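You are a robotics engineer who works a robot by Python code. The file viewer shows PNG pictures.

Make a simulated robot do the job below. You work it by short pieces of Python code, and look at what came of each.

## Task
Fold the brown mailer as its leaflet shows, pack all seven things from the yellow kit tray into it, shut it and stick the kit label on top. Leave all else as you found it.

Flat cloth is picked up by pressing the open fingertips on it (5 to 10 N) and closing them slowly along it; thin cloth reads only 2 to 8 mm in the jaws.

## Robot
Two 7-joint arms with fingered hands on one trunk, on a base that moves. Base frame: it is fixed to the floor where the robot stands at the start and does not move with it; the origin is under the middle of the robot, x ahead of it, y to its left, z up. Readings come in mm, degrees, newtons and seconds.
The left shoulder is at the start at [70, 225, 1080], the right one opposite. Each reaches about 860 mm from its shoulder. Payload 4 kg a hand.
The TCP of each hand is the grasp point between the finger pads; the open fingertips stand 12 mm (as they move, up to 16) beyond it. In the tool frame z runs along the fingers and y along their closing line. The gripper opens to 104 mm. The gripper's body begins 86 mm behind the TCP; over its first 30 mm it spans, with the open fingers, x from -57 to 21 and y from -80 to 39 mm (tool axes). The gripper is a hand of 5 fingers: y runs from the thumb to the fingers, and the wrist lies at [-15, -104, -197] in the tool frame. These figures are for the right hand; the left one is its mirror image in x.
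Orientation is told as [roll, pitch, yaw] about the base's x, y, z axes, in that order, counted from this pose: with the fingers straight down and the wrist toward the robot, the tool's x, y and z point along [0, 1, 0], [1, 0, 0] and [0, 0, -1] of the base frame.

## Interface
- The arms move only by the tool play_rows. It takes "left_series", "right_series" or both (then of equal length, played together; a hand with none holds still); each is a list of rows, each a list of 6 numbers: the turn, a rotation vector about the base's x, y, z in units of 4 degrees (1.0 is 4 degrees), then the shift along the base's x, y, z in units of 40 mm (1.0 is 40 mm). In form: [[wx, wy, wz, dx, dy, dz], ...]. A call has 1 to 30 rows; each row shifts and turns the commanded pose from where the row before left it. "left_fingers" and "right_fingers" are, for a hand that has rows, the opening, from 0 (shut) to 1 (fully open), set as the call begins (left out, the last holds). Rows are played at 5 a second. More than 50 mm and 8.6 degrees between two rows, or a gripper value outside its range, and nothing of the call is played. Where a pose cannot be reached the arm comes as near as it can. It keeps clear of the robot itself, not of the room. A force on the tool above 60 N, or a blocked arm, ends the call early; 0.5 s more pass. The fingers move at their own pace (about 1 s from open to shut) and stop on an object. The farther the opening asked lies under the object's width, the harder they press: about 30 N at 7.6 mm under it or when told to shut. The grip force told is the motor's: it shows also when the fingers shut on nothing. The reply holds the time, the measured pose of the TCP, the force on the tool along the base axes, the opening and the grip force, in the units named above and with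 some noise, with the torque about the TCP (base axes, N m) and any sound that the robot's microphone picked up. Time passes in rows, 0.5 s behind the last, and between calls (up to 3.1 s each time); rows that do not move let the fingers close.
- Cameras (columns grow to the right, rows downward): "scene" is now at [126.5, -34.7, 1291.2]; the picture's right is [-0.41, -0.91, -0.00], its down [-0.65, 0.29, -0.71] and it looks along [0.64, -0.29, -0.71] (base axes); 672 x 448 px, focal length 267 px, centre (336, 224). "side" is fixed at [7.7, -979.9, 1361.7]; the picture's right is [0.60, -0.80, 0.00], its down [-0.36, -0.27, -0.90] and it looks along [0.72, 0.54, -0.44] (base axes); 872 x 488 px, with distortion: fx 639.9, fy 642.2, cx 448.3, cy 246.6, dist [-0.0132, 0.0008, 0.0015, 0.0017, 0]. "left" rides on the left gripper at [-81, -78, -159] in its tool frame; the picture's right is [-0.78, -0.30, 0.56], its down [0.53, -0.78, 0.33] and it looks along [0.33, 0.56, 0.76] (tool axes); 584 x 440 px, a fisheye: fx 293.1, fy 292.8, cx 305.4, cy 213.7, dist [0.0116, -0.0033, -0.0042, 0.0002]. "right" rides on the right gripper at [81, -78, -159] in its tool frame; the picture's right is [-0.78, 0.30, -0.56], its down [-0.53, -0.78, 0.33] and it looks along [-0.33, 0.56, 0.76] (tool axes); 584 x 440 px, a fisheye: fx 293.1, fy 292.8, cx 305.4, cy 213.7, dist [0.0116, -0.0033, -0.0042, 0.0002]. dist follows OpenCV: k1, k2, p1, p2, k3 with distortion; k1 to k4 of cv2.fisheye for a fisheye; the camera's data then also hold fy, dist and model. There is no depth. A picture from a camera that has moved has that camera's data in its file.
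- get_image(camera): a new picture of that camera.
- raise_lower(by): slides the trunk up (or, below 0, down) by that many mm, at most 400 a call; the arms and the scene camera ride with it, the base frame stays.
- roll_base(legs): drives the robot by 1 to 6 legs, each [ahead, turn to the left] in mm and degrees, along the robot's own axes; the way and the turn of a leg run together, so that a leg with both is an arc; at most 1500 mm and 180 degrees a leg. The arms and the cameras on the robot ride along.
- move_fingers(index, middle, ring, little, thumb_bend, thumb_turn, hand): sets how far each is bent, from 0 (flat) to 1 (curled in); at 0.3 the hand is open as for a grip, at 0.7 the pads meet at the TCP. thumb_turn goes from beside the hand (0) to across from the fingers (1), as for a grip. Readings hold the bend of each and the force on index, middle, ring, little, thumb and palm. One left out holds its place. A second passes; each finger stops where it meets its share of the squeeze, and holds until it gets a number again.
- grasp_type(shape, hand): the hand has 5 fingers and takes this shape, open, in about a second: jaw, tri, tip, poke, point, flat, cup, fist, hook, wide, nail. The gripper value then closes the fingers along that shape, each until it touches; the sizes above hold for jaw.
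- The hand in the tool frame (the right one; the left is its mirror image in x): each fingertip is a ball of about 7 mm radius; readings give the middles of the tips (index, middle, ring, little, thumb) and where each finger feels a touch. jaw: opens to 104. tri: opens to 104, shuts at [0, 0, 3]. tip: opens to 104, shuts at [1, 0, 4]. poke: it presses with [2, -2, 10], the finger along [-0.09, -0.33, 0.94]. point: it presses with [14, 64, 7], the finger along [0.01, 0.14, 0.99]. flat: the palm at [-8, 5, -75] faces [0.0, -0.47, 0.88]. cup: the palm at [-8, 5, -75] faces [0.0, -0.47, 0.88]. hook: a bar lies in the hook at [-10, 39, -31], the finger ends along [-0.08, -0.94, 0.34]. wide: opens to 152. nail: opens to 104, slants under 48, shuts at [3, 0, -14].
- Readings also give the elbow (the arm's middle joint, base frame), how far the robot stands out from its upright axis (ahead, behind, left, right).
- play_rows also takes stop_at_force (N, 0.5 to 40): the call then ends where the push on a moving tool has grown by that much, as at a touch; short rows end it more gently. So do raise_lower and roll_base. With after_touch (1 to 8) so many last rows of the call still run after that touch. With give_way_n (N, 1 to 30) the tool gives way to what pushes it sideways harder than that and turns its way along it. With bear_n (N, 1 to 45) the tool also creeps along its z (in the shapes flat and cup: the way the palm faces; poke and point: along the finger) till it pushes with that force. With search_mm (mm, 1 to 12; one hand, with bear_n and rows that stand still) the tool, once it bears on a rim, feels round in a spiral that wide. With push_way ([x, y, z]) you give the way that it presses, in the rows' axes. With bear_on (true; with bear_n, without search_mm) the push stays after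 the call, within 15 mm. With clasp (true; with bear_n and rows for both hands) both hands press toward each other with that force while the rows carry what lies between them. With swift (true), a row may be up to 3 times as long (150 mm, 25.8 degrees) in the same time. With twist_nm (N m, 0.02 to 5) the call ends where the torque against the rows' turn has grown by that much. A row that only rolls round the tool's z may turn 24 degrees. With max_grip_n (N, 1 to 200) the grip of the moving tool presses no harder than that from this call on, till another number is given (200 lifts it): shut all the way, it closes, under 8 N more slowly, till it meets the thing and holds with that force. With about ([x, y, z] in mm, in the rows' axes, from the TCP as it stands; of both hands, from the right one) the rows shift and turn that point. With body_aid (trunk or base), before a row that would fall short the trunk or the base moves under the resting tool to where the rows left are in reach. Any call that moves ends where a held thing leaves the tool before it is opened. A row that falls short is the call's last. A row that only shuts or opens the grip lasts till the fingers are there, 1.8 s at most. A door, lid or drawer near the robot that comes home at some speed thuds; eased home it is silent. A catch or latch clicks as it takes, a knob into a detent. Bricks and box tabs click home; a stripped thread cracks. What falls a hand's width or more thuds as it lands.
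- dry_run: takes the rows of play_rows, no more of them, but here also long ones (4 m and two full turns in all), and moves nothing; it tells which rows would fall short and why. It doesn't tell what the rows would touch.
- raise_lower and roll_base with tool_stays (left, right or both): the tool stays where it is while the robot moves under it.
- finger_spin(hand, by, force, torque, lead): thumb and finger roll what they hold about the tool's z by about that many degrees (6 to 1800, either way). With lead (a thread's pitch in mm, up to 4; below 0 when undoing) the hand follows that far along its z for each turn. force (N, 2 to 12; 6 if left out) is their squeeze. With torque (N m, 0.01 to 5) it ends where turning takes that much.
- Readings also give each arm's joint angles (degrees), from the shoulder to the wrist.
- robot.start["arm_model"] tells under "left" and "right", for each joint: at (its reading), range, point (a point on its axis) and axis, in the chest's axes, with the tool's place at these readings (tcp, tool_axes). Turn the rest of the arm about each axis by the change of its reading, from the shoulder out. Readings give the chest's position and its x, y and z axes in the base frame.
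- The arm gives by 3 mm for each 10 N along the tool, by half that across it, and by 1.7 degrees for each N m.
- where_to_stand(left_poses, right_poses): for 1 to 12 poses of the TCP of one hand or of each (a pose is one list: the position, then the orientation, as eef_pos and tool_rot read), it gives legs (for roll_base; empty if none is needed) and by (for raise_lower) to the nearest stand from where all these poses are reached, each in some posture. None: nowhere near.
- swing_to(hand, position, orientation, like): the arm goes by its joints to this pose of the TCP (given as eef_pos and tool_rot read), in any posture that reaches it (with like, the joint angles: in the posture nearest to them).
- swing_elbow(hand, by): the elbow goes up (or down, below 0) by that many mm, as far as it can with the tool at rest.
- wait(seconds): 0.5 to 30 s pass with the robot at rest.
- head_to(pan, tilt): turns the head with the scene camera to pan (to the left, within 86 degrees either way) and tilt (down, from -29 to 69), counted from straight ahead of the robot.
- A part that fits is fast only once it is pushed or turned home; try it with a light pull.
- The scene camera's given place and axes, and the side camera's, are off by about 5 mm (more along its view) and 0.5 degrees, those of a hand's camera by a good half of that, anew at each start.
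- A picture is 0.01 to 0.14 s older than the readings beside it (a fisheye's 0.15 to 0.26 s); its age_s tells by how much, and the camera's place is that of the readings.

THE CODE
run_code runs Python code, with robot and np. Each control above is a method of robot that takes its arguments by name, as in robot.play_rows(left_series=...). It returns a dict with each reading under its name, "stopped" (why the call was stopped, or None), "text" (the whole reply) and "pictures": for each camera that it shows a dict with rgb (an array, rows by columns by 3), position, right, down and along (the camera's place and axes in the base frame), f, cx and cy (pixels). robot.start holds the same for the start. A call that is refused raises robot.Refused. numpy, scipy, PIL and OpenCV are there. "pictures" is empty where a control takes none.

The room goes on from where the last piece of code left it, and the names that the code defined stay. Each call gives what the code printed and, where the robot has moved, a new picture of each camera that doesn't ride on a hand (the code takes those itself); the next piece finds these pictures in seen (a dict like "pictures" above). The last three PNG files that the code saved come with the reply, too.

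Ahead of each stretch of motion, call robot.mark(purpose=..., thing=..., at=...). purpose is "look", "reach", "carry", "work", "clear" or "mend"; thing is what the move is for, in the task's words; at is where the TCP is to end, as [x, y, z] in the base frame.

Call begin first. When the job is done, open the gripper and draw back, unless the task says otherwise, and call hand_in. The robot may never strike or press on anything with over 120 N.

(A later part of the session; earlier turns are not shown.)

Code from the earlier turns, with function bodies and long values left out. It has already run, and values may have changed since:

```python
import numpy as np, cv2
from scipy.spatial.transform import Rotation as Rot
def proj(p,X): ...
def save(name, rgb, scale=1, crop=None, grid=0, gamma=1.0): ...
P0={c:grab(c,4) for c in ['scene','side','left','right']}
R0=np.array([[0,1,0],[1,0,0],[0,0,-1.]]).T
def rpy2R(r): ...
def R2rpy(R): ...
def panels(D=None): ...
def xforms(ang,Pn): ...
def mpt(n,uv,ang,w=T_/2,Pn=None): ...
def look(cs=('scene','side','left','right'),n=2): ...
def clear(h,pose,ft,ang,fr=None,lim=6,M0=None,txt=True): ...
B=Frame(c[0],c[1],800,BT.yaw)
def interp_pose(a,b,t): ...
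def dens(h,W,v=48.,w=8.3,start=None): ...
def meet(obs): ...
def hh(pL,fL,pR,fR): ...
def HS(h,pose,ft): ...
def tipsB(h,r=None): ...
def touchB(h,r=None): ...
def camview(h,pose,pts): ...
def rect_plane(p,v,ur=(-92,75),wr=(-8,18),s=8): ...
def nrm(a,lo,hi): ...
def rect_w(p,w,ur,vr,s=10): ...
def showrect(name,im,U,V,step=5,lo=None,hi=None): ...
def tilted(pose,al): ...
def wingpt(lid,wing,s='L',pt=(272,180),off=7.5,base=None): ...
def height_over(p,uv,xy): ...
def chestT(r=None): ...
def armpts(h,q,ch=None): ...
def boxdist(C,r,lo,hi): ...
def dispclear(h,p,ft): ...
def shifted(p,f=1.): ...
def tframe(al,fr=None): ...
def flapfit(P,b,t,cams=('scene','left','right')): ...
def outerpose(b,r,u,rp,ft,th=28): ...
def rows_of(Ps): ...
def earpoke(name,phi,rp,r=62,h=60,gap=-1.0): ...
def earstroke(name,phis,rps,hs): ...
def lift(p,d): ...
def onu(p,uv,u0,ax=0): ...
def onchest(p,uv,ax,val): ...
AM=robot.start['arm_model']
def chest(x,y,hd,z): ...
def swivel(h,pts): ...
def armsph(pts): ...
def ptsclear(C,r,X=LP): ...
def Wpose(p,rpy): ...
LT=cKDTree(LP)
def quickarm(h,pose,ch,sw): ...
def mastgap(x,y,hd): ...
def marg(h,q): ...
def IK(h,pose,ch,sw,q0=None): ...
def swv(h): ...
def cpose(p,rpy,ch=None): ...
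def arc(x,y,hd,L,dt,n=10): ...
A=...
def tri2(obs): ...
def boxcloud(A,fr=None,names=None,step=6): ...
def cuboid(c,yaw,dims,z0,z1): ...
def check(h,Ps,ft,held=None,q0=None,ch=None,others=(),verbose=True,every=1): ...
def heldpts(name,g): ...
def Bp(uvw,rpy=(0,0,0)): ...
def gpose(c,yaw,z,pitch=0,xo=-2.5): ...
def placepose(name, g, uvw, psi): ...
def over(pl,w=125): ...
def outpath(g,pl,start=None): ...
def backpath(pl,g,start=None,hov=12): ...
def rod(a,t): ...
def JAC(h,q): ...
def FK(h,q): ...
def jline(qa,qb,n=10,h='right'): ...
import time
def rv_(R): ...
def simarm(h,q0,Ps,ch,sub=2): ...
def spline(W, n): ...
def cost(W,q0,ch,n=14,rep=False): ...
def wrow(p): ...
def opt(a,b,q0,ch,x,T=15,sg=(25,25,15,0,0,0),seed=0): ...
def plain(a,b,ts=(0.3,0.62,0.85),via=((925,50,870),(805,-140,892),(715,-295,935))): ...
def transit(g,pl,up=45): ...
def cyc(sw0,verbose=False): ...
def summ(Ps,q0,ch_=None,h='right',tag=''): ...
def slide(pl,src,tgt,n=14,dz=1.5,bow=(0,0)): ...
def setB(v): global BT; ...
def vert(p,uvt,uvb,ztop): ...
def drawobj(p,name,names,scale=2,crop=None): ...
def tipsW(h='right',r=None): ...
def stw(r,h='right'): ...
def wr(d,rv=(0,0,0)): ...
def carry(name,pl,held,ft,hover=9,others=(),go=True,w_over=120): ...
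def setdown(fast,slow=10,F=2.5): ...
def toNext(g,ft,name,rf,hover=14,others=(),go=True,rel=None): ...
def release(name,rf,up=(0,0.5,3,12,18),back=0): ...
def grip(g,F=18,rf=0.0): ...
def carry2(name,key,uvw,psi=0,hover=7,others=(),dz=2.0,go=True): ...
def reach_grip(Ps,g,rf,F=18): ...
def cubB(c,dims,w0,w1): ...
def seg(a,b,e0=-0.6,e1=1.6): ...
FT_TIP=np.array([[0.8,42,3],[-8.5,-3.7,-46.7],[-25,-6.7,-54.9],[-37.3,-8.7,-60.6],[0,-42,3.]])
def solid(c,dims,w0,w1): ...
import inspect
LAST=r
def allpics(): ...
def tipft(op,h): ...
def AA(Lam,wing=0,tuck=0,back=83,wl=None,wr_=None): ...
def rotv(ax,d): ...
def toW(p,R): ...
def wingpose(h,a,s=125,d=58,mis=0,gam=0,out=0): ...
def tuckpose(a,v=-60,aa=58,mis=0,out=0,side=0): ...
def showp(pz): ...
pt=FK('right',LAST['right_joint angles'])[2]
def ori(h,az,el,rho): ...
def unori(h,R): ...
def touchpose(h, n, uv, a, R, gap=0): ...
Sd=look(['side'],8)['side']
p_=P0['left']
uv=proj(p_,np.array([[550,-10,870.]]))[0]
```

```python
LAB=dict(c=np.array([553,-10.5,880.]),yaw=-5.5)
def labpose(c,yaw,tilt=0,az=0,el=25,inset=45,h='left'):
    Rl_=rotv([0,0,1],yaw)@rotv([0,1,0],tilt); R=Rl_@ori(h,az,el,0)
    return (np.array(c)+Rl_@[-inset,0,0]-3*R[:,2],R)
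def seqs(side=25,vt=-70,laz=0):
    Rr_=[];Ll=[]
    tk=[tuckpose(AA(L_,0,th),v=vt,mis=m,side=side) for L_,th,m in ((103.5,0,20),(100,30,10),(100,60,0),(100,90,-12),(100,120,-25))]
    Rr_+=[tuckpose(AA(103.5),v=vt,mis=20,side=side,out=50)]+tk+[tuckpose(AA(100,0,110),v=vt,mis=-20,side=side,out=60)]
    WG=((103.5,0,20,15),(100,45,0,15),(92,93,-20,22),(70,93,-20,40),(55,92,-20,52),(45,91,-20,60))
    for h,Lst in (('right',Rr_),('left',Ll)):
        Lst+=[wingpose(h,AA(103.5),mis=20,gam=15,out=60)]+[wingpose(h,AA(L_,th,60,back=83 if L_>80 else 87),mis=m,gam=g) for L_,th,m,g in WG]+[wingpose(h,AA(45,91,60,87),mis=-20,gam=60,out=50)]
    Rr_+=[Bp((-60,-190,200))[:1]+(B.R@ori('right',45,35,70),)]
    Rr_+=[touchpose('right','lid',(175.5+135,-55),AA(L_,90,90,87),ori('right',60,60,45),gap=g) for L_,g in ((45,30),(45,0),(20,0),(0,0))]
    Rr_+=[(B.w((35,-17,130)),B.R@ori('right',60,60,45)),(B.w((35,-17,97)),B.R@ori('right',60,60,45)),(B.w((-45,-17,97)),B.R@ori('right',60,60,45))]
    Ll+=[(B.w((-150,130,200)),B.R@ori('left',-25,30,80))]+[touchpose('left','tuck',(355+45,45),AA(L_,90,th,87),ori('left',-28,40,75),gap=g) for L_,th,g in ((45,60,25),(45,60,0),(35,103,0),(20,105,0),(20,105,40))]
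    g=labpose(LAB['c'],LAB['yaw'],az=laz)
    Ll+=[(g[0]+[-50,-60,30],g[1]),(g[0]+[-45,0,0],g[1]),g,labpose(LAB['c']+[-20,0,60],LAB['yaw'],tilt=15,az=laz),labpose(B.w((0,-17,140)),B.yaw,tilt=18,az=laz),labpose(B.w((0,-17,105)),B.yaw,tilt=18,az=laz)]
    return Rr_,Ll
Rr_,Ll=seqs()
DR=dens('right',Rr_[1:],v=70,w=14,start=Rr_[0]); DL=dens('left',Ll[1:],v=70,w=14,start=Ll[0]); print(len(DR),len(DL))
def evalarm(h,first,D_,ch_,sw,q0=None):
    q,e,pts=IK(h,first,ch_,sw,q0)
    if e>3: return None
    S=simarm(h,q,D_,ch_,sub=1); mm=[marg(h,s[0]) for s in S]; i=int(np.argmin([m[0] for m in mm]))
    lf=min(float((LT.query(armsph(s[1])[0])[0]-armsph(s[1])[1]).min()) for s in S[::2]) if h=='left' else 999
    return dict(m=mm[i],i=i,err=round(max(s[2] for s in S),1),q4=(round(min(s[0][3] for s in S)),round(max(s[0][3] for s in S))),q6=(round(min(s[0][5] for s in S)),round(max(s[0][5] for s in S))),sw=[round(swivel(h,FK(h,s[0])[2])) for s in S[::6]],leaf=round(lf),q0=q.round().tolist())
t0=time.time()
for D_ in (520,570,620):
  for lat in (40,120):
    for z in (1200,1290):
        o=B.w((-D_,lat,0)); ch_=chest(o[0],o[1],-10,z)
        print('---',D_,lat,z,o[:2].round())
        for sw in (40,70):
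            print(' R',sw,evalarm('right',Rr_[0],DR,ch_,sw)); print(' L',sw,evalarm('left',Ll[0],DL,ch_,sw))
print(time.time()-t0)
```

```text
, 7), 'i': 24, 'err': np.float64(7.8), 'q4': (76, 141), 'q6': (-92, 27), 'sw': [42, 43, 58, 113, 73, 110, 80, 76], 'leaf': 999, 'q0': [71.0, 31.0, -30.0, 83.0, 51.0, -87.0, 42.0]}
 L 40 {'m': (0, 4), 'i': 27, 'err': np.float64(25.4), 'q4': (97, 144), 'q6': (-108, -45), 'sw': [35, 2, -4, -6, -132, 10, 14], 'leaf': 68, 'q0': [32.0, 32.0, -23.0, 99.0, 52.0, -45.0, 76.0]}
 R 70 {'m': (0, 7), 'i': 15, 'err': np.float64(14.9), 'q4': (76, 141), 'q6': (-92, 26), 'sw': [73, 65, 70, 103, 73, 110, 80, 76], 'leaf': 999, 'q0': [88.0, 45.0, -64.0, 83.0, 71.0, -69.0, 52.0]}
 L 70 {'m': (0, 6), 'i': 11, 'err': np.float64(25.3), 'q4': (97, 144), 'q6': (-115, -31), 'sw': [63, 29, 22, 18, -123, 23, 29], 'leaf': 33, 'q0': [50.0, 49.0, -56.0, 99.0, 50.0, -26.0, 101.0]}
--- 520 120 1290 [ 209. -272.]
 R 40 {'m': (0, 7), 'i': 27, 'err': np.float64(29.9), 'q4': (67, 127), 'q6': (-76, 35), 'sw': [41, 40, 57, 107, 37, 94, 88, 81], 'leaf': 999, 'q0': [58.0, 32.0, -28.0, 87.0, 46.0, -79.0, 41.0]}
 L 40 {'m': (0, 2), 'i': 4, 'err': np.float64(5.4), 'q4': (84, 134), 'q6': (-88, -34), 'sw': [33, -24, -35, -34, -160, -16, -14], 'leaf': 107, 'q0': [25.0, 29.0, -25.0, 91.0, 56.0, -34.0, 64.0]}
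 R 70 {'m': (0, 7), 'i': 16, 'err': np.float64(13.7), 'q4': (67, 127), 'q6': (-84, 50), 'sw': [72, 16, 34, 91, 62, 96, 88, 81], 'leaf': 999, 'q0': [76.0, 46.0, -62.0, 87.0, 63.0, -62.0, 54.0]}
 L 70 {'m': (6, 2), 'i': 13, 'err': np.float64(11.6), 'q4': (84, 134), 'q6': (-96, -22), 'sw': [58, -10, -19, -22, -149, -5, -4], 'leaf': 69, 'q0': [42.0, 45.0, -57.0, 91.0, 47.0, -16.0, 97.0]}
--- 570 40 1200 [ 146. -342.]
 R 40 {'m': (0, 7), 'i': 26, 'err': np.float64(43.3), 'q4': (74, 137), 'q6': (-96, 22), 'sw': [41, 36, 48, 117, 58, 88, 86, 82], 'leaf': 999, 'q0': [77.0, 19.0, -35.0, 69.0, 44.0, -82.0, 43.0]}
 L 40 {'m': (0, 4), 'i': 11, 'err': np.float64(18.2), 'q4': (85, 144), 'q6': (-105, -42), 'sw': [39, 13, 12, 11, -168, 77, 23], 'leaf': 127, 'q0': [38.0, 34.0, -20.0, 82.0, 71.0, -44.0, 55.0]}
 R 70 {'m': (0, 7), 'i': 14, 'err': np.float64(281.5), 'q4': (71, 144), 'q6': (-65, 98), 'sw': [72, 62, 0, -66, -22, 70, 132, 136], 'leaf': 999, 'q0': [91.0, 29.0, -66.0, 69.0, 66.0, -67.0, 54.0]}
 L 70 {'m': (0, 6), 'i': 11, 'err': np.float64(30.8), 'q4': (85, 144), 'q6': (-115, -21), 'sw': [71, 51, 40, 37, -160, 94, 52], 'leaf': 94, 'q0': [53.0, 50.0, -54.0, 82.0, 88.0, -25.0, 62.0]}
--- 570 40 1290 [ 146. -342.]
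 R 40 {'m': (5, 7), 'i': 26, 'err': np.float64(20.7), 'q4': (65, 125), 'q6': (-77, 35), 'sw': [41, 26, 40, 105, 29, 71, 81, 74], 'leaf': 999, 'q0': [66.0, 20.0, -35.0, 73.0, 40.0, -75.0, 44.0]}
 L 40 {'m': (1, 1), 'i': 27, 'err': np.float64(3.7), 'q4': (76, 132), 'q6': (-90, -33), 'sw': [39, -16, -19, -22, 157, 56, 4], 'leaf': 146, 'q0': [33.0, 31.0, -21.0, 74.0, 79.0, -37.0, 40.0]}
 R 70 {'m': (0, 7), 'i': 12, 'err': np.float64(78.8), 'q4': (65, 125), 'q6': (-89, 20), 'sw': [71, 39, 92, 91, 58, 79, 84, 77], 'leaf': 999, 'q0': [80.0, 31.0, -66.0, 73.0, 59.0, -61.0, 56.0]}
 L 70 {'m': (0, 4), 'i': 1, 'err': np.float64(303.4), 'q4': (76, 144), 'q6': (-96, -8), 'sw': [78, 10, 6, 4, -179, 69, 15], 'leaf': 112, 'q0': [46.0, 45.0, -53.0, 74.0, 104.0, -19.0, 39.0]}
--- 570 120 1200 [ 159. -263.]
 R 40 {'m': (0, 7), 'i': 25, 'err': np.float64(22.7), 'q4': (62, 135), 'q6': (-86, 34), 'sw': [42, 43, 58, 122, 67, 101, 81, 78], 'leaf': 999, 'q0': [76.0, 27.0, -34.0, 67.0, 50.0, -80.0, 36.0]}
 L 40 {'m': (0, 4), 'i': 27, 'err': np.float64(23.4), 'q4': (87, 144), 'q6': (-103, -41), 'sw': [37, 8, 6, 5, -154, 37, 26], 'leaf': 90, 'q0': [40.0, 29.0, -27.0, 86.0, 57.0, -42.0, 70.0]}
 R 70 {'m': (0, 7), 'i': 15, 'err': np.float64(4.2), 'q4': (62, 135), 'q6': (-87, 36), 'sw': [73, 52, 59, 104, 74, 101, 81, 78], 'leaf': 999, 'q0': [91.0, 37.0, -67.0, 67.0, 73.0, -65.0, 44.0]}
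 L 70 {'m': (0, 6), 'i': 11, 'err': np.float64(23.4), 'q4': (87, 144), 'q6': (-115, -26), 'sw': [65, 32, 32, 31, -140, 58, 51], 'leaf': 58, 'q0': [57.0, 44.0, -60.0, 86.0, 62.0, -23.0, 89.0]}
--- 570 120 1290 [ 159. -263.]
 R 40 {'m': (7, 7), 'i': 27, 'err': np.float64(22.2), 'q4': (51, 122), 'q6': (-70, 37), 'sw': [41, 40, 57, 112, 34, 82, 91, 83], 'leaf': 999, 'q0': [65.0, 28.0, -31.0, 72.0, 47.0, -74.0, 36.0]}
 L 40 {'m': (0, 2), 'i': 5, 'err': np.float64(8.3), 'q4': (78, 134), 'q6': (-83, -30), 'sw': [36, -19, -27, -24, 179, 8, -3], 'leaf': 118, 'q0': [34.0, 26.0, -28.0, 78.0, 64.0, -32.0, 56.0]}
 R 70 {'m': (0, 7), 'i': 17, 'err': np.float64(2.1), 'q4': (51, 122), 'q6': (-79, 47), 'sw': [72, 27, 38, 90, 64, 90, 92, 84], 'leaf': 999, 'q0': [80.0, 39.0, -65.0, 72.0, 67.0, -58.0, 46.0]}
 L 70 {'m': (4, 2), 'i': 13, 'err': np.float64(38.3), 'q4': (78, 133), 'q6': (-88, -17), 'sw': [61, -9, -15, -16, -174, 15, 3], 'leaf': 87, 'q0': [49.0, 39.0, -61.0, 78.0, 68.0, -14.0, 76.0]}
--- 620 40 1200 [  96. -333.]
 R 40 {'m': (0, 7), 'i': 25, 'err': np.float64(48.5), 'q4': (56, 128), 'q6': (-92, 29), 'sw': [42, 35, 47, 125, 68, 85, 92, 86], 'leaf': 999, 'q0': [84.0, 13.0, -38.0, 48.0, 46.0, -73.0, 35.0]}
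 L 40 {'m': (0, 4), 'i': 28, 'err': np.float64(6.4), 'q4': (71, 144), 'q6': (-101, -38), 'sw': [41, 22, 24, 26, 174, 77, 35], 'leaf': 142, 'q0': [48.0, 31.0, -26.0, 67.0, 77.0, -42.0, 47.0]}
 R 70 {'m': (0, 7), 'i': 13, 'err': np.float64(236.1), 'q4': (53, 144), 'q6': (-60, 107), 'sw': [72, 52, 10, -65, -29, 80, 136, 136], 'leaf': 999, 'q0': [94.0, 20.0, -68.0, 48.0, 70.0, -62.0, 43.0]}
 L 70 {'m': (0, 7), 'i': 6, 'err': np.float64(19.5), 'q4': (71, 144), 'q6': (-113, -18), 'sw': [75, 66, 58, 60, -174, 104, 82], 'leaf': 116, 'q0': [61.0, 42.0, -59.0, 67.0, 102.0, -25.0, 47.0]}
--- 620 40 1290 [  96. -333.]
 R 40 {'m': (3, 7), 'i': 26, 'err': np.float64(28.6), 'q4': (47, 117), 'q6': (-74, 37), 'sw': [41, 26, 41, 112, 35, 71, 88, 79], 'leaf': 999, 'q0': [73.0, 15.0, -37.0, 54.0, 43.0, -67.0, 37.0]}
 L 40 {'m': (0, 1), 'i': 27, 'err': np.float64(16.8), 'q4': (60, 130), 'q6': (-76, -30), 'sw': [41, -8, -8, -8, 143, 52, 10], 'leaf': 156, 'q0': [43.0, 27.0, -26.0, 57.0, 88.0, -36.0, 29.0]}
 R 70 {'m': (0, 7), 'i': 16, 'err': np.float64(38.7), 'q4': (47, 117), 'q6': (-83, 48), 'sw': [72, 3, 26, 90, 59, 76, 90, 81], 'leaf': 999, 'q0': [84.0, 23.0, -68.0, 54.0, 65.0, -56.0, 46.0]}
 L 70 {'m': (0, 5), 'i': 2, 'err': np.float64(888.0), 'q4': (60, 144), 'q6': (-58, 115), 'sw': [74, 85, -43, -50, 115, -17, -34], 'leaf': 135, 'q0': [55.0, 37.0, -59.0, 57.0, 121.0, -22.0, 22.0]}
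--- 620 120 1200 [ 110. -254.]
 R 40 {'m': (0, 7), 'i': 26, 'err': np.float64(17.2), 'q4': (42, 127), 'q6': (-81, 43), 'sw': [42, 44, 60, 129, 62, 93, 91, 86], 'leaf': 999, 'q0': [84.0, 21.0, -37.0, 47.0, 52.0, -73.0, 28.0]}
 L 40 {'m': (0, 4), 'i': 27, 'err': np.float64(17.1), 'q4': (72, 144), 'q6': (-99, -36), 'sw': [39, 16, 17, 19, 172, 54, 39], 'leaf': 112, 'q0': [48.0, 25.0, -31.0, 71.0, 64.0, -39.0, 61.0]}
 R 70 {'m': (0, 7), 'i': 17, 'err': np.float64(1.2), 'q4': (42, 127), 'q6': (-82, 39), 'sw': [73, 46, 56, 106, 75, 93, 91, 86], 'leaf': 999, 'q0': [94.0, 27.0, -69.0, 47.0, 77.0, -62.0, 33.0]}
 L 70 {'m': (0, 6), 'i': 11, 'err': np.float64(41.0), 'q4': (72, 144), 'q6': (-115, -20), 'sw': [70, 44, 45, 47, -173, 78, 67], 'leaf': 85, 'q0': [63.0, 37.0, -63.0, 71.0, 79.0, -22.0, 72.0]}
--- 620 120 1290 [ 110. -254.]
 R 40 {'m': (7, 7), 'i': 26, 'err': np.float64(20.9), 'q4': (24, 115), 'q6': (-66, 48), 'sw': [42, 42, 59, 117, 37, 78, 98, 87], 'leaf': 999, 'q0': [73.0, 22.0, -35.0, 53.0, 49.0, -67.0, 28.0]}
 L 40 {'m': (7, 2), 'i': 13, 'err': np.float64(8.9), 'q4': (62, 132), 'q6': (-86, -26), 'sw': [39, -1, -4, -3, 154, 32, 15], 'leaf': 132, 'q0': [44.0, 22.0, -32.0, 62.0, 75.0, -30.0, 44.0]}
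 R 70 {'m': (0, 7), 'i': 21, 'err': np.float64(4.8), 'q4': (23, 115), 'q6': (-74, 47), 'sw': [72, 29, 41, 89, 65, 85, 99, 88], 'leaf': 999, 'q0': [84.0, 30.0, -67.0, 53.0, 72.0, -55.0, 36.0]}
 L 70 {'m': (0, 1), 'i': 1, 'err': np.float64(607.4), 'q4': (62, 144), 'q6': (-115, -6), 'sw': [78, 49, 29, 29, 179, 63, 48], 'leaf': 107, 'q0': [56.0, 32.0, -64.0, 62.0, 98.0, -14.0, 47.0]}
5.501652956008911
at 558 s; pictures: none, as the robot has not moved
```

```python
x_,R_,J_,pt_=JAC('right',np.array(LAST['right_joint angles'])); print('flange axis in tool',(R_.T@J_[3:,6]).round(2))
def wingseq(h,c):
    g0,g1,g2,m0,m1=c['g0'],c['g1'],c['g2'],c['m0'],c['m1']
    WG=((103.5,0,m0,g0),(100,45,(m0+m1)/2,(g0+g1)/2),(92,93,m1,g1),(70,93,m1,g1+(g2-g1)*.47),(55,92,m1,g1+(g2-g1)*.79),(45,91,m1,g2))
    return [wingpose(h,AA(103.5),mis=m0,gam=g0,out=60)]+[wingpose(h,AA(L_,th,60,back=83 if L_>80 else 87),mis=m,gam=g) for L_,th,m,g in WG]+[wingpose(h,AA(45,91,60,87),mis=m1,gam=g2,out=50)]
def seqR(c):
    side,vt=c['side'],c['vt']
    tk=[tuckpose(AA(L_,0,th),v=vt,mis=m,side=side) for L_,th,m in ((103.5,0,c['mt']),(100,60,(c['mt']-25)/2),(100,120,-25))]
    S_=[tuckpose(AA(103.5),v=vt,mis=c['mt'],side=side,out=50)]+tk+[tuckpose(AA(100,0,110),v=vt,mis=-20,side=side,out=60)]+wingseq('right',c)
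    O=ori('right',c['az'],c['el'],c['rho']); t=touchpose('right','lid',(175.5+135,-55),AA(45,90,90,87),O,gap=30)
    S_+=[(B.w((-50,-175,215)),interp_pose(S_[-1],t,.55)[1])]+[touchpose('right','lid',(175.5+135,-55),AA(L_,90,90,87),O,gap=g) for L_,g in ((45,30),(45,0),(20,0),(0,0))]
    return S_+[(B.w((35,-17,130)),B.R@O),(B.w((35,-17,97)),B.R@O),(B.w((-45,-17,97)),B.R@O)]
def seqL(c):
    S_=wingseq('left',c); O=ori('left',c['az'],c['el'],c['rho']); t=touchpose('left','tuck',(400,45),AA(45,90,60,87),O,gap=25)
    S_+=[(B.w((-140,125,195)),interp_pose(S_[-1],t,.5)[1])]+[touchpose('left','tuck',(400,45),AA(L_,90,th,87),O,gap=g) for L_,th,g in ((45,60,25),(45,60,0),(35,103,0),(20,105,0),(20,105,40))]
    g=labpose(LAB['c'],LAB['yaw'],az=c['laz'],el=c['lel'])
    return S_+[(g[0]+[-50,-60,30],g[1]),(g[0]+[-45,0,0],g[1]),g,labpose(LAB['c']+[-20,0,60],LAB['yaw'],tilt=15,az=c['laz'],el=c['lel']),labpose(B.w((0,-17,140)),B.yaw,tilt=18,az=c['laz'],el=c['lel']),labpose(B.w((0,-17,105)),B.yaw,tilt=18,az=c['laz'],el=c['lel'])]
RNG_={'right':dict(side=(0,45),vt=(-85,-50),mt=(10,25),g0=(5,50),g1=(15,45),g2=(54,62),m0=(5,25),m1=(-25,-15),az=(20,75),el=(52,72),rho=(0,60),sw=(10,80)),
      'left':dict(g0=(5,50),g1=(15,45),g2=(54,62),m0=(5,25),m1=(-25,-15),az=(-40,-20),el=(30,45),rho=(55,90),laz=(-15,45),lel=(20,32),sw=(10,80))}
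def score(h,c,ch_,detail=False):
    W=(seqR if h=='right' else seqL)(c); D_=dens(h,W[1:],v=60,w=13,start=W[0])
    q,e,pts=IK(h,W[0],ch_,c['sw'],[60,35,-40,80,60,-60,50])
    if e>3: return 1e4
    S=simarm(h,q,D_,ch_,sub=1); Qs=np.array([q]+[s[0] for s in S]); rg=np.array(AM[h]['range'])
    m=np.minimum(Qs-rg[:,0],rg[:,1]-Qs).min(0); m[3]=min(rg[3,1]-Qs[:,3].max(),Qs[:,3].min()-20)
    sws=np.array([swivel(h,(s[1]-ch_[0])@ch_[1]) for s in S]); dq=np.abs(np.diff(Qs,axis=0))
    el_=np.array([(s[1][3]-ch_[0])@ch_[1] for s in S]); ey=np.abs(el_[:,1]).min()
    J=np.sum(np.maximum(0,18-m)**2)*.3+max(0,18-np.abs(Qs[:,5]).min())**2*.3+max(0,dq.max()-22)**2*.3+max(0,230-ey)**2*.02+dq.sum()*.02+max(0,max(s[2] for s in S)-4)
    if h=='left':
        lf=min(float((LT.query(armsph(s[1])[0])[0]-armsph(s[1])[1]).min()) for s in S[::3]); J+=max(0,90-lf)**2*.02
    if detail: print(h,round(J,1),'marg',m.round().tolist(),'q6',Qs[:,5].min().round(),Qs[:,5].max().round(),'dq',dq.max().round(),'ey',round(ey),'sw',sws[::4].round().tolist(),'q0',q.round().tolist())
    return J
rng=np.random.default_rng(1)
def search(h,ch_,n0=25,n1=35,c0=None):
    RGs=RNG_[h]; best=(1e9,None) if c0 is None else (score(h,c0,ch_),c0)
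    for i in range(n0+n1):
        if i<n0: c={k:rng.uniform(*v) for k,v in RGs.items()}
        else: c={k:float(np.clip(best[1][k]+rng.normal()*(v[1]-v[0])*.25*(rng.random()<.5),*v)) for k,v in RGs.items()}
        J=score(h,c,ch_)
        if J<best[0]: best=(J,c)
    return best
t0=time.time(); RES={}
for D_,lat,z in ((580,60,1220),(580,60,1300),(640,60,1220),(640,60,1300),(640,130,1260)):
    o=B.w((-D_,lat,0)); ch_=chest(o[0],o[1],-10,z)
    for h in ('right','left'):
        b_=search(h,ch_); RES[(D_,lat,z,h)]=b_; print(D_,lat,z,{k:round(v) for k,v in b_[1].items()}); score(h,b_[1],ch_,True)
print(time.time()-t0)
```

```text
flange axis in tool [-0.   0.6  0.8]
580 60 1220 {'side': 28, 'vt': -54, 'mt': 12, 'g0': 37, 'g1': 21, 'g2': 56, 'm0': 12, 'm1': -17, 'az': 64, 'el': 69, 'rho': 36, 'sw': 12}
right 83.9 marg [50.0, 24.0, 68.0, 13.0, 99.0, 26.0, 26.0] q6 -89.0 26.0 dq 23.0 ey 225 sw [12.0, 16.0, 48.0, 37.0, 25.0, 27.0, 14.0, 5.0, 50.0, 79.0, 82.0, 81.0] q0 [74.0, 6.0, -10.0, 57.0, 28.0, -89.0, 27.0]
580 60 1220 {'g0': 5, 'g1': 34, 'g2': 57, 'm0': 25, 'm1': -25, 'az': -40, 'el': 30, 'rho': 87, 'laz': -15, 'lel': 20, 'sw': 55}
left 114.5 marg [47.0, 24.0, 75.0, 4.0, 51.0, 15.0, 15.0] q6 -100.0 -22.0 dq 29.0 ey 222 sw [49.0, 23.0, 22.0, 19.0, 20.0, 32.0, -176.0, 176.0, 114.0, 38.0] q0 [38.0, 39.0, -36.0, 83.0, 68.0, -22.0, 75.0]
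580 60 1300 {'side': 3, 'vt': -67, 'mt': 10, 'g0': 15, 'g1': 18, 'g2': 55, 'm0': 11, 'm1': -16, 'az': 52, 'el': 52, 'rho': 59, 'sw': 80}
right 164.9 marg [57.0, 40.0, 52.0, 20.0, 87.0, 28.0, 0.0] q6 -87.0 44.0 dq 24.0 ey 317 sw [81.0, 86.0, 87.0, 90.0, 87.0, 89.0, 93.0, 50.0, 31.0, 67.0, 66.0, 60.0] q0 [92.0, 17.0, -79.0, 51.0, 67.0, -71.0, 36.0]
580 60 1300 {'g0': 49, 'g1': 30, 'g2': 61, 'm0': 23, 'm1': -25, 'az': -40, 'el': 35, 'rho': 68, 'laz': -15, 'lel': 25, 'sw': 44}
left 50.6 marg [35.0, 24.0, 87.0, 16.0, 50.0, 24.0, 10.0] q6 -91.0 -45.0 dq 17.0 ey 217 sw [44.0, 31.0, 12.0, 10.0, 23.0, 14.0, 59.0, 176.0, 178.0, 74.0, 27.0] q0 [46.0, 29.0, -34.0, 79.0, 46.0, -52.0, 51.0]
640 60 1220 {'side': 15, 'vt': -63, 'mt': 19, 'g0': 50, 'g1': 15, 'g2': 58, 'm0': 16, 'm1': -19, 'az': 20, 'el': 72, 'rho': 37, 'sw': 10}
right 108.6 marg [63.0, 22.0, 94.0, 11.0, 105.0, 30.0, 29.0] q6 -85.0 22.0 dq 23.0 ey 218 sw [10.0, 13.0, 13.0, 23.0, 31.0, 34.0, 20.0, 13.0, 38.0, 46.0, 47.0, 45.0] q0 [87.0, -1.0, -10.0, 31.0, 15.0, -74.0, 16.0]
640 60 1220 {'g0': 29, 'g1': 33, 'g2': 59, 'm0': 18, 'm1': -25, 'az': -20, 'el': 35, 'rho': 60, 'laz': -15, 'lel': 20, 'sw': 36}
left 57.2 marg [73.0, 27.0, 56.0, 9.0, 60.0, 19.0, 14.0] q6 -96.0 -46.0 dq 25.0 ey 238 sw [36.0, 35.0, 30.0, 31.0, 35.0, 36.0, 99.0, 168.0, 144.0, 73.0, 54.0] q0 [56.0, 24.0, -27.0, 58.0, 67.0, -50.0, 40.0]
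640 60 1300 {'side': 0, 'vt': -73, 'mt': 24, 'g0': 18, 'g1': 15, 'g2': 56, 'm0': 25, 'm1': -22, 'az': 40, 'el': 55, 'rho': 39, 'sw': 70}
right 175.2 marg [67.0, 36.0, 56.0, 21.0, 77.0, 45.0, 0.0] q6 -70.0 26.0 dq 26.0 ey 300 sw [71.0, 72.0, 70.0, 77.0, 95.0, 84.0, 43.0, 53.0, 71.0, 69.0, 65.0] q0 [86.0, 13.0, -69.0, 46.0, 48.0, -60.0, 34.0]
640 60 1300 {'g0': 50, 'g1': 34, 'g2': 60, 'm0': 22, 'm1': -25, 'az': -27, 'el': 35, 'rho': 69, 'laz': -15, 'lel': 26, 'sw': 36}
left 67.3 marg [48.0, 21.0, 85.0, 20.0, 54.0, 32.0, 9.0] q6 -83.0 -43.0 dq 21.0 ey 201 sw [36.0, 24.0, 14.0, 13.0, 16.0, 17.0, 87.0, 157.0, 140.0, 58.0, 35.0] q0 [55.0, 20.0, -30.0, 58.0, 48.0, -50.0, 36.0]
640 130 1260 {'side': 45, 'vt': -74, 'mt': 21, 'g0': 50, 'g1': 45, 'g2': 61, 'm0': 25, 'm1': -17, 'az': 20, 'el': 54, 'rho': 40, 'sw': 10}
right 38.1 marg [61.0, 31.0, 97.0, 24.0, 50.0, 25.0, 24.0] q6 -90.0 -42.0 dq 26.0 ey 276 sw [11.0, 10.0, -6.0, 8.0, 27.0, 34.0, 28.0, 27.0, 49.0, 55.0, 53.0, 50.0] q0 [71.0, 15.0, -5.0, 44.0, 42.0, -68.0, 21.0]
640 130 1260 {'g0': 46, 'g1': 15, 'g2': 61, 'm0': 25, 'm1': -18, 'az': -36, 'el': 43, 'rho': 60, 'laz': -15, 'lel': 28, 'sw': 74}
left 152.1 marg [95.0, 25.0, 27.0, 9.0, 69.0, 18.0, 0.0] q6 -97.0 -34.0 dq 22.0 ey 218 sw [74.0, 57.0, 44.0, 42.0, 54.0, 53.0, 62.0, 160.0, 155.0, 96.0, 74.0] q0 [73.0, 27.0, -73.0, 64.0, 55.0, -35.0, 73.0]
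141.19950437545776
at 558 s; pictures: none, as the robot has not moved
```

```python
SR=dict(D=(560,680),lat=(0,200),z=(1200,1360),hd=(-18,15))
def chs(s): o=B.w((-s['D'],s['lat'],0)); return chest(o[0],o[1],s['hd'],s['z'])
def mut(c,RGs,sg=.2,p=.4): return {k:float(np.clip(c[k]+rng.normal()*(v[1]-v[0])*sg*(rng.random()<p),*v)) for k,v in RGs.items()}
cR=dict(RES[(640,130,1260,'right')][1]); cL=dict(RES[(580,60,1300,'left')][1]); cS=dict(D=630,lat=110,z=1280,hd=-5)
JR=score('right',cR,chs(cS)); JL=score('left',cL,chs(cS)); print(JR,JL)
t0=time.time()
while time.time()-t0<200:
    for _ in range(2):
        c=mut(cR,RNG_['right']); J=score('right',c,chs(cS))
        if J<JR: cR,JR=c,J
        c=mut(cL,RNG_['left']); J=score('left',c,chs(cS))
        if J<JL: cL,JL=c,J
    s=mut(cS,SR,.15,.6); a1=score('right',cR,chs(s)); a2=score('left',cL,chs(s))
    if a1+a2<JR+JL: cS,JR,JL=s,a1,a2
rd=lambda c:{k:round(v) for k,v in c.items()}
print(rd(cS),chs(cS)[0].round()); print(rd(cR)); score('right',cR,chs(cS),True); print(rd(cL)); score('left',cL,chs(cS),True)
```

```text
36.77668579574691 128.35238384145867
{'D': 622, 'lat': 79, 'z': 1269, 'hd': -12} [ 102. -294. 1269.]
{'side': 45, 'vt': -85, 'mt': 14, 'g0': 32, 'g1': 19, 'g2': 62, 'm0': 21, 'm1': -25, 'az': 20, 'el': 52, 'rho': 60, 'sw': 10}
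right 33.9 marg [55.0, 26.0, 104.0, 22.0, 50.0, 39.0, 44.0] q6 -76.0 -37.0 dq 24.0 ey 240 sw [11.0, 10.0, -6.0, 7.0, 28.0, 30.0, 27.0, 6.0, 25.0, 29.0, 27.0, 24.0] q0 [72.0, 11.0, -7.0, 42.0, 43.0, -72.0, 22.0]
{'g0': 47, 'g1': 18, 'g2': 62, 'm0': 17, 'm1': -25, 'az': -28, 'el': 30, 'rho': 68, 'laz': -14, 'lel': 20, 'sw': 44}
left 30.8 marg [52.0, 25.0, 76.0, 15.0, 54.0, 20.0, 15.0] q6 -95.0 -50.0 dq 22.0 ey 226 sw [45.0, 32.0, 17.0, 16.0, 20.0, 20.0, 83.0, 170.0, 150.0, 56.0, 35.0] q0 [57.0, 26.0, -36.0, 64.0, 56.0, -54.0, 43.0]
at 558 s; pictures: none, as the robot has not moved
```

```python
fR0,fL0=tipft(0,'right'),tipft(0,'left')
a=AA(45,90,60,87)
for o in ((20,52,60),(30,65,30),(35,68,45),(45,65,40),(50,60,45),(55,62,30),(30,72,30),(45,70,20)):
    c=dict(cR,az=o[0],el=o[1],rho=o[2]); pr_=touchpose('right','lid',(175.5+135,-55),a,ori('right',*o))
    hm=[]
    for Lam,th in ((45,60),(35,103),(20,105)):
        a2=AA(Lam,90,th,87); hm.append(hh(touchpose('left','tuck',(400,45),a2,ori('left',-30,35,70)),fL0,touchpose('right','lid',(175.5+135,-55),a2,ori('right',*o)),fR0)[0])
    print(o,clear('right',pr_,fR0,a,lim=14),hm); score('right',c,chs(cS),True)
for h,c in (('right',cR),('left',cL)):
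    for pz,(L_,th) in zip(wingseq(h,c),((103.5,0),(103.5,0),(100,45),(92,93),(70,93),(55,92),(45,91),(45,91))):
        print(h,L_,th,showp(pz)[0],unori(h,B.R.T@pz[1]),clear(h,pz,tipft(0,h),AA(L_,th,60,83 if L_>80 else 87),lim=14))
for L_,th,m in ((103.5,0,14),(100,60,-5),(100,120,-25)):
    a=AA(L_,0,th); pz=tuckpose(a,v=-85,mis=m,side=45); print(th,showp(pz),unori('right',B.R.T@pz[1]),clear('right',pz,fR0,a,lim=20))
```

```text
(20, 52, 60) little-lid:-9.7, ring-lid:-9.3, little-tuck:-8.7, ring-tuck:-6.7, thumb-lid:-4.3, thumb-tuck:-4.3, thenar-tuck:2.3, thenar-lid:2.4, middle-lid:4.6, middle-tuck:4.6, little-wingR:5.3, index-lid:11.4 [18.6, -5.8, -7.2]
right 33.9 marg [55.0, 26.0, 104.0, 22.0, 50.0, 39.0, 44.0] q6 -76.0 -37.0 dq 24.0 ey 240 sw [11.0, 10.0, -6.0, 7.0, 28.0, 30.0, 27.0, 6.0, 25.0, 29.0, 27.0, 24.0] q0 [72.0, 11.0, -7.0, 42.0, 43.0, -72.0, 22.0]
(30, 65, 30) thumb-lid:-0.8, thumb-tuck:2.2, thenar-lid:6.8, thenar-tuck:6.8, index-lid:13.8 [38.4, 36.4, 37.0]
right 35.9 marg [55.0, 26.0, 91.0, 22.0, 50.0, 43.0, 44.0] q6 -72.0 -37.0 dq 24.0 ey 240 sw [11.0, 10.0, -6.0, 7.0, 28.0, 30.0, 27.0, 6.0, 33.0, 56.0, 57.0, 52.0] q0 [72.0, 11.0, -7.0, 42.0, 43.0, -72.0, 22.0]
(35, 68, 45) thumb-lid:-0.6, thumb-tuck:5.6, thenar-lid:10.2, thenar-tuck:10.2, ring-lid:13.0, index-lid:13.1, little-lid:13.6 [60.6, 60.5, 62.1]
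right 35.8 marg [55.0, 26.0, 94.0, 22.0, 50.0, 43.0, 44.0] q6 -72.0 -37.0 dq 24.0 ey 240 sw [11.0, 10.0, -6.0, 7.0, 28.0, 30.0, 27.0, 6.0, 32.0, 50.0, 52.0, 48.0] q0 [72.0, 11.0, -7.0, 42.0, 43.0, -72.0, 22.0]
(45, 65, 40) thumb-lid:-0.6, thumb-tuck:4.5, thenar-lid:8.1, thenar-tuck:8.1, index-lid:13.5 [47.3, 47.2, 49.0]
right 36.5 marg [55.0, 26.0, 88.0, 22.0, 50.0, 43.0, 44.0] q6 -72.0 -37.0 dq 24.0 ey 240 sw [11.0, 10.0, -6.0, 7.0, 28.0, 30.0, 27.0, 6.0, 36.0, 62.0, 63.0, 59.0] q0 [72.0, 11.0, -7.0, 42.0, 43.0, -72.0, 22.0]
(50, 60, 45) thumb-lid:-0.7, thumb-tuck:2.6, thenar-lid:5.3, thenar-tuck:5.3, index-lid:13.8 [51.0, 48.4, 50.2]
right 36.5 marg [55.0, 26.0, 87.0, 22.0, 50.0, 43.0, 44.0] q6 -72.0 -33.0 dq 24.0 ey 240 sw [11.0, 10.0, -6.0, 7.0, 28.0, 30.0, 27.0, 6.0, 36.0, 64.0, 65.0, 60.0] q0 [72.0, 11.0, -7.0, 42.0, 43.0, -72.0, 22.0]
(55, 62, 30) thumb-lid:-0.6, thumb-tuck:5.3, thenar-lid:6.5, thenar-tuck:6.5, index-lid:13.0 [66.6, 57.0, 57.7]
right 48.6 marg [55.0, 26.0, 55.0, 22.0, 50.0, 43.0, 44.0] q6 -72.0 -13.0 dq 24.0 ey 240 sw [11.0, 10.0, -6.0, 7.0, 28.0, 30.0, 27.0, 6.0, 34.0, 75.0, 89.0, 86.0] q0 [72.0, 11.0, -7.0, 42.0, 43.0, -72.0, 22.0]
(30, 72, 30) thumb-lid:-0.6, thumb-tuck:6.9, thenar-lid:11.7, thenar-tuck:11.7, index-lid:13.1 [52.6, 55.8, 56.7]
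right 36.4 marg [55.0, 26.0, 90.0, 22.0, 50.0, 43.0, 44.0] q6 -72.0 -37.0 dq 24.0 ey 240 sw [11.0, 10.0, -6.0, 7.0, 28.0, 30.0, 27.0, 6.0, 35.0, 55.0, 57.0, 53.0] q0 [72.0, 11.0, -7.0, 42.0, 43.0, -72.0, 22.0]
(45, 70, 20) thumb-lid:-0.6, thumb-tuck:7.9, thenar-lid:11.1, thenar-tuck:11.1, index-lid:12.1 [51.6, 46.2, 47.7]
right 39.1 marg [55.0, 26.0, 68.0, 22.0, 50.0, 43.0, 44.0] q6 -72.0 -26.0 dq 24.0 ey 240 sw [11.0, 10.0, -6.0, 7.0, 28.0, 30.0, 27.0, 6.0, 35.0, 74.0, 80.0, 79.0] q0 [72.0, 11.0, -7.0, 42.0, 43.0, -72.0, 22.0]
right 103.5 0 [138.0, -238.0, 239.0] [74.0, 35.0, 92.0] 
right 103.5 0 [130.0, -187.0, 208.0] [74.0, 35.0, 92.0] index-wingR:-2.0, thumb-wingR:-1.9, middle-wingR:7.9
right 100 45 [81.0, -170.0, 216.0] [52.0, 32.0, 100.0] index-wingR:-1.7, thumb-wingR:-1.4, middle-wingR:8.1
right 92 93 [45.0, -125.0, 213.0] [24.0, 19.0, 99.0] thumb-wingR:-3.3, index-wingR:-2.6, middle-wingR:12.1
right 70 93 [-4.0, -125.0, 184.0] [24.0, 17.0, 99.0] thumb-wingR:-3.8, index-wingR:-2.6, middle-wingR:11.0
right 55 92 [-26.0, -126.0, 155.0] [25.0, 16.0, 99.0] thumb-wingR:-5.9, index-wingR:-2.6, middle-wingR:9.4
right 45 91 [-36.0, -127.0, 133.0] [25.0, 15.0, 98.0] thumb-wingR:-5.7, index-wingR:-2.6, middle-wingR:8.3
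right 45 91 [-84.0, -127.0, 148.0] [25.0, 15.0, 98.0] index-wingR:11.9
left 103.5 0 [141.0, 228.0, 251.0] [-79.0, 49.0, 91.0] 
left 103.5 0 [130.0, 187.0, 208.0] [-79.0, 49.0, 91.0] index-wingL:-1.9, thumb-wingL:-1.8, middle-wingL:4.1
left 100 45 [82.0, 170.0, 217.0] [-55.0, 39.0, 102.0] index-wingL:-1.7, thumb-wingL:-1.4, middle-wingL:7.4
left 92 93 [45.0, 125.0, 212.0] [-23.0, 18.0, 99.0] thumb-wingL:-3.3, index-wingL:-2.6, middle-wingL:12.1
left 70 93 [-4.0, 125.0, 184.0] [-24.0, 16.0, 99.0] thumb-wingL:-3.8, index-wingL:-2.6, middle-wingL:11.0
left 55 92 [-26.0, 126.0, 155.0] [-25.0, 16.0, 99.0] thumb-wingL:-5.9, index-wingL:-2.6, middle-wingL:9.4
left 45 91 [-36.0, 127.0, 133.0] [-25.0, 15.0, 98.0] thumb-wingL:-5.7, index-wingL:-2.6, middle-wingL:8.3
left 45 91 [-84.0, 127.0, 148.0] [-25.0, 15.0, 98.0] index-wingL:11.9
0 ([157.0, -87.0, 318.0], [44.0, 3.0, -10.0], 'z', [0.08, 0.69, -0.72], 'wrist', [40.0, -204.0, 466.0]) [84.0, 46.0, 95.0] middle-tuck:-5.1, index-tuck:-1.8, thumb-tuck:-1.6, ring-tuck:1.4, little-tuck:16.1
60 ([87.0, -87.0, 300.0], [41.0, -46.0, 5.0], 'z', [0.48, 0.7, -0.52], 'wrist', [-80.0, -232.0, 327.0]) [56.0, 31.0, 32.0] middle-tuck:-2.7, index-tuck:-1.8, thumb-tuck:-1.4, ring-tuck:2.7, little-tuck:15.5
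120 ([76.0, -87.0, 242.0], [-54.0, -73.0, 96.0], 'z', [0.75, 0.64, -0.18], 'wrist', [-68.0, -244.0, 178.0]) [41.0, 10.0, -14.0] thumb-tuck:-5.6, index-tuck:-2.6, ring-tuck:7.3, middle-tuck:7.6, little-tuck:18.8, thenar-tuck:19.9
at 558 s; pictures: none, as the robot has not moved
```

```python
import functools
wingpose.__defaults__=(132,59,0,0,0)
cR.update(side=38,vt=-100,mt=12,g0=32,g1=20,g2=60,m0=20,m1=-21,az=35,el=68,rho=42)
cL.update(g0=38,g1=20,g2=60,m0=18,m1=-21,az=-30,el=33,rho=70,laz=-10,lel=24)
for h,c in (('right',cR),('left',cL)):
    for pz,(L_,th) in list(zip(wingseq(h,c),((103.5,0),(103.5,0),(100,45),(92,93),(70,93),(55,92),(45,91),(45,91))))[1::2]+[(wingseq(h,c)[6],(45,91))]:
        print(h,L_,th,showp(pz)[0],clear(h,pz,tipft(0,h),AA(L_,th,60,83 if L_>80 else 87),lim=18))
for L_,th,m in ((103.5,0,12),(100,60,-5),(100,120,-25)):
    a=AA(L_,0,th); pz=tuckpose(a,v=-100,mis=m,side=38); print(th,showp(pz)[0],clear('right',pz,fR0,a,lim=20))
for z in (1269,1297):
  for D_,lat in ((622,79),(610,90),(600,70)):
    s=dict(cS,z=z,D=D_,lat=lat); print(rd(s),chs(s)[0].round())
    for sw in (10,25): score('right',dict(cR,sw=sw),chs(s),True)
    for sw in (44,58): score('left',dict(cL,sw=sw),chs(s),True)
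```

```text
right 103.5 0 [132.0, -188.0, 215.0] index-wingR:-2.0, thumb-wingR:-1.9, middle-wingR:8.7
right 92 93 [45.0, -125.0, 220.0] index-wingR:-2.3, thumb-wingR:-2.2, middle-wingR:12.0
right 55 92 [-31.0, -126.0, 160.0] thumb-wingR:-2.3, index-wingR:-2.3, middle-wingR:8.7
right 45 91 [-90.0, -127.0, 150.0] 
right 45 91 [-42.0, -127.0, 137.0] index-wingR:-2.3, thumb-wingR:-2.2, middle-wingR:8.1, little-sideR:16.1, little-rimR:16.2, little-front:17.6
left 103.5 0 [132.0, 188.0, 215.0] index-wingL:-1.9, thumb-wingL:-1.8, middle-wingL:7.4
left 92 93 [45.0, 125.0, 220.0] index-wingL:-2.3, thumb-wingL:-2.2, middle-wingL:12.0
left 55 92 [-31.0, 126.0, 160.0] thumb-wingL:-2.3, index-wingL:-2.3, middle-wingL:8.7
left 45 91 [-90.0, 127.0, 150.0] 
left 45 91 [-42.0, 127.0, 137.0] index-wingL:-2.3, thumb-wingL:-2.2, middle-wingL:8.1, little-sideL:16.1, little-rimL:16.2, little-front:17.6
0 [157.0, -102.0, 318.0] index-tuck:-1.7, thumb-tuck:-1.6, middle-tuck:3.5, ring-tuck:16.1
60 [87.0, -102.0, 300.0] index-tuck:-1.8, thumb-tuck:-1.4, middle-tuck:4.3, ring-tuck:16.5
120 [76.0, -102.0, 242.0] thumb-tuck:-3.3, index-tuck:-2.6, middle-tuck:9.6, ring-tuck:18.7
{'D': 622, 'lat': 79, 'z': 1269, 'hd': -12} [ 101. -294. 1269.]
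right 58.6 marg [59.0, 26.0, 87.0, 13.0, 47.0, 42.0, 23.0] q6 -73.0 -32.0 dq 29.0 ey 245 sw [11.0, 13.0, -5.0, 12.0, 37.0, 38.0, 37.0, 20.0, 31.0, 60.0, 60.0, 56.0] q0 [78.0, 10.0, -8.0, 33.0, 40.0, -73.0, 16.0]
right 226.3 marg [78.0, 29.0, 70.0, 13.0, 40.0, 40.0, 0.0] q6 -75.0 -22.0 dq 39.0 ey 261 sw [27.0, 31.0, 1.0, 21.0, 57.0, 60.0, 65.0, 53.0, 61.0, 75.0, 75.0, 72.0] q0 [79.0, 14.0, -23.0, 33.0, 53.0, -70.0, 19.0]
left 60.1 marg [53.0, 24.0, 74.0, 11.0, 60.0, 21.0, 11.0] q6 -94.0 -45.0 dq 25.0 ey 216 sw [44.0, 31.0, 18.0, 16.0, 23.0, 18.0, 45.0, 171.0, 167.0, 67.0, 37.0] q0 [54.0, 28.0, -34.0, 65.0, 63.0, -49.0, 44.0]
left 134.4 marg [75.0, 32.0, 47.0, 12.0, 65.0, 13.0, 3.0] q6 -102.0 -38.0 dq 30.0 ey 261 sw [59.0, 47.0, 35.0, 34.0, 41.0, 35.0, 61.0, -179.0, 167.0, 82.0, 56.0] q0 [60.0, 33.0, -49.0, 65.0, 71.0, -42.0, 49.0]
{'D': 610, 'lat': 90, 'z': 1269, 'hd': -12} [ 115. -285. 1269.]
right 48.2 marg [55.0, 26.0, 89.0, 20.0, 48.0, 38.0, 26.0] q6 -77.0 -33.0 dq 28.0 ey 249 sw [11.0, 12.0, -5.0, 12.0, 36.0, 37.0, 36.0, 17.0, 29.0, 60.0, 60.0, 56.0] q0 [74.0, 12.0, -7.0, 40.0, 40.0, -77.0, 17.0]
right 202.6 marg [75.0, 30.0, 72.0, 20.0, 40.0, 41.0, 0.0] q6 -74.0 -23.0 dq 37.0 ey 266 sw [27.0, 31.0, 2.0, 21.0, 57.0, 59.0, 63.0, 50.0, 62.0, 76.0, 74.0, 71.0] q0 [76.0, 17.0, -22.0, 40.0, 53.0, -73.0, 21.0]
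left 69.5 marg [52.0, 22.0, 73.0, 10.0, 59.0, 20.0, 11.0] q6 -95.0 -46.0 dq 23.0 ey 206 sw [44.0, 29.0, 15.0, 13.0, 20.0, 15.0, 36.0, 176.0, 171.0, 62.0, 34.0] q0 [52.0, 28.0, -34.0, 69.0, 60.0, -49.0, 48.0]
left 124.2 marg [73.0, 30.0, 47.0, 10.0, 64.0, 12.0, 4.0] q6 -103.0 -38.0 dq 27.0 ey 250 sw [58.0, 44.0, 32.0, 31.0, 37.0, 32.0, 52.0, -174.0, 171.0, 77.0, 53.0] q0 [58.0, 34.0, -49.0, 69.0, 68.0, -42.0, 53.0]
{'D': 600, 'lat': 70, 'z': 1269, 'hd': -12} [ 121. -307. 1269.]
right 59.7 marg [58.0, 26.0, 85.0, 19.0, 46.0, 36.0, 18.0] q6 -79.0 -27.0 dq 31.0 ey 244 sw [11.0, 13.0, -3.0, 16.0, 45.0, 45.0, 41.0, 23.0, 34.0, 61.0, 60.0, 56.0] q0 [71.0, 11.0, -7.0, 48.0, 38.0, -79.0, 21.0]
right 391.4 marg [76.0, 29.0, 66.0, 19.0, 39.0, 33.0, 0.0] q6 -82.0 -13.0 dq 50.0 ey 263 sw [26.0, 32.0, 4.0, 25.0, 71.0, 75.0, 76.0, 64.0, 59.0, 74.0, 73.0, 69.0] q0 [72.0, 16.0, -21.0, 48.0, 51.0, -75.0, 26.0]
left 56.8 marg [44.0, 24.0, 79.0, 10.0, 57.0, 20.0, 13.0] q6 -95.0 -47.0 dq 23.0 ey 216 sw [44.0, 29.0, 14.0, 12.0, 18.0, 12.0, 39.0, 179.0, 177.0, 67.0, 31.0] q0 [50.0, 31.0, -32.0, 72.0, 61.0, -51.0, 47.0]
left 114.8 marg [67.0, 33.0, 53.0, 10.0, 62.0, 12.0, 5.0] q6 -103.0 -39.0 dq 27.0 ey 265 sw [58.0, 44.0, 31.0, 29.0, 36.0, 29.0, 54.0, -172.0, 176.0, 80.0, 49.0] q0 [56.0, 37.0, -47.0, 72.0, 69.0, -43.0, 52.0]
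{'D': 622, 'lat': 79, 'z': 1297, 'hd': -12} [ 101. -294. 1297.]
right 56.8 marg [56.0, 25.0, 88.0, 14.0, 46.0, 44.0, 22.0] q6 -71.0 -33.0 dq 29.0 ey 244 sw [11.0, 13.0, -7.0, 9.0, 36.0, 37.0, 35.0, 13.0, 24.0, 58.0, 59.0, 55.0] q0 [75.0, 10.0, -8.0, 34.0, 40.0, -71.0, 15.0]
right 246.6 marg [72.0, 28.0, 73.0, 14.0, 40.0, 46.0, 0.0] q6 -69.0 -24.0 dq 41.0 ey 257 sw [27.0, 31.0, -1.0, 17.0, 53.0, 56.0, 59.0, 44.0, 54.0, 73.0, 72.0, 69.0] q0 [76.0, 14.0, -22.0, 34.0, 53.0, -68.0, 18.0]
left 77.0 marg [44.0, 21.0, 84.0, 17.0, 57.0, 25.0, 9.0] q6 -90.0 -42.0 dq 27.0 ey 200 sw [44.0, 27.0, 11.0, 9.0, 16.0, 11.0, 38.0, 165.0, 165.0, 61.0, 30.0] q0 [52.0, 27.0, -34.0, 62.0, 64.0, -46.0, 42.0]
left 144.0 marg [66.0, 30.0, 57.0, 17.0, 63.0, 16.0, 1.0] q6 -99.0 -35.0 dq 32.0 ey 248 sw [58.0, 43.0, 29.0, 28.0, 34.0, 29.0, 55.0, 177.0, 167.0, 77.0, 49.0] q0 [58.0, 32.0, -49.0, 62.0, 72.0, -39.0, 46.0]
{'D': 610, 'lat': 90, 'z': 1297, 'hd': -12} [ 115. -285. 1297.]
right 47.3 marg [52.0, 26.0, 89.0, 21.0, 47.0, 40.0, 26.0] q6 -75.0 -35.0 dq 28.0 ey 247 sw [11.0, 12.0, -6.0, 9.0, 35.0, 37.0, 33.0, 11.0, 23.0, 59.0, 59.0, 54.0] q0 [71.0, 12.0, -7.0, 41.0, 40.0, -75.0, 16.0]
right 207.2 marg [67.0, 29.0, 76.0, 21.0, 40.0, 44.0, 2.0] q6 -71.0 -25.0 dq 39.0 ey 262 sw [27.0, 31.0, 0.0, 18.0, 53.0, 56.0, 58.0, 42.0, 53.0, 72.0, 71.0, 67.0] q0 [73.0, 17.0, -21.0, 41.0, 53.0, -71.0, 20.0]
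left 87.6 marg [42.0, 19.0, 84.0, 16.0, 55.0, 24.0, 9.0] q6 -91.0 -42.0 dq 25.0 ey 189 sw [43.0, 25.0, 9.0, 6.0, 13.0, 7.0, 29.0, 170.0, 169.0, 56.0, 27.0] q0 [50.0, 28.0, -34.0, 67.0, 60.0, -46.0, 46.0]
left 120.3 marg [64.0, 28.0, 58.0, 16.0, 62.0, 15.0, 2.0] q6 -100.0 -35.0 dq 29.0 ey 237 sw [58.0, 40.0, 26.0, 24.0, 31.0, 25.0, 45.0, -178.0, 171.0, 71.0, 45.0] q0 [56.0, 33.0, -49.0, 67.0, 68.0, -39.0, 51.0]
{'D': 600, 'lat': 70, 'z': 1297, 'hd': -12} [ 121. -307. 1297.]
right 57.6 marg [54.0, 25.0, 86.0, 22.0, 45.0, 38.0, 18.0] q6 -77.0 -28.0 dq 30.0 ey 241 sw [11.0, 14.0, -5.0, 12.0, 43.0, 45.0, 38.0, 17.0, 27.0, 59.0, 59.0, 54.0] q0 [68.0, 11.0, -6.0, 48.0, 39.0, -77.0, 20.0]
right 302.4 marg [69.0, 28.0, 73.0, 22.0, 39.0, 40.0, 0.0] q6 -75.0 -18.0 dq 45.0 ey 256 sw [26.0, 33.0, 1.0, 20.0, 63.0, 67.0, 66.0, 52.0, 53.0, 72.0, 70.0, 66.0] q0 [69.0, 16.0, -21.0, 48.0, 51.0, -73.0, 25.0]
left 67.7 marg [33.0, 20.0, 89.0, 16.0, 53.0, 24.0, 11.0] q6 -91.0 -44.0 dq 24.0 ey 198 sw [43.0, 24.0, 7.0, 4.0, 11.0, 4.0, 32.0, 172.0, 174.0, 60.0, 24.0] q0 [48.0, 30.0, -32.0, 70.0, 62.0, -48.0, 44.0]
left 107.7 marg [58.0, 30.0, 64.0, 16.0, 60.0, 15.0, 3.0] q6 -100.0 -36.0 dq 29.0 ey 250 sw [58.0, 40.0, 25.0, 22.0, 29.0, 22.0, 48.0, -176.0, 176.0, 75.0, 41.0] q0 [54.0, 36.0, -47.0, 70.0, 69.0, -40.0, 49.0]
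at 558 s; pictures: none, as the robot has not moved
```

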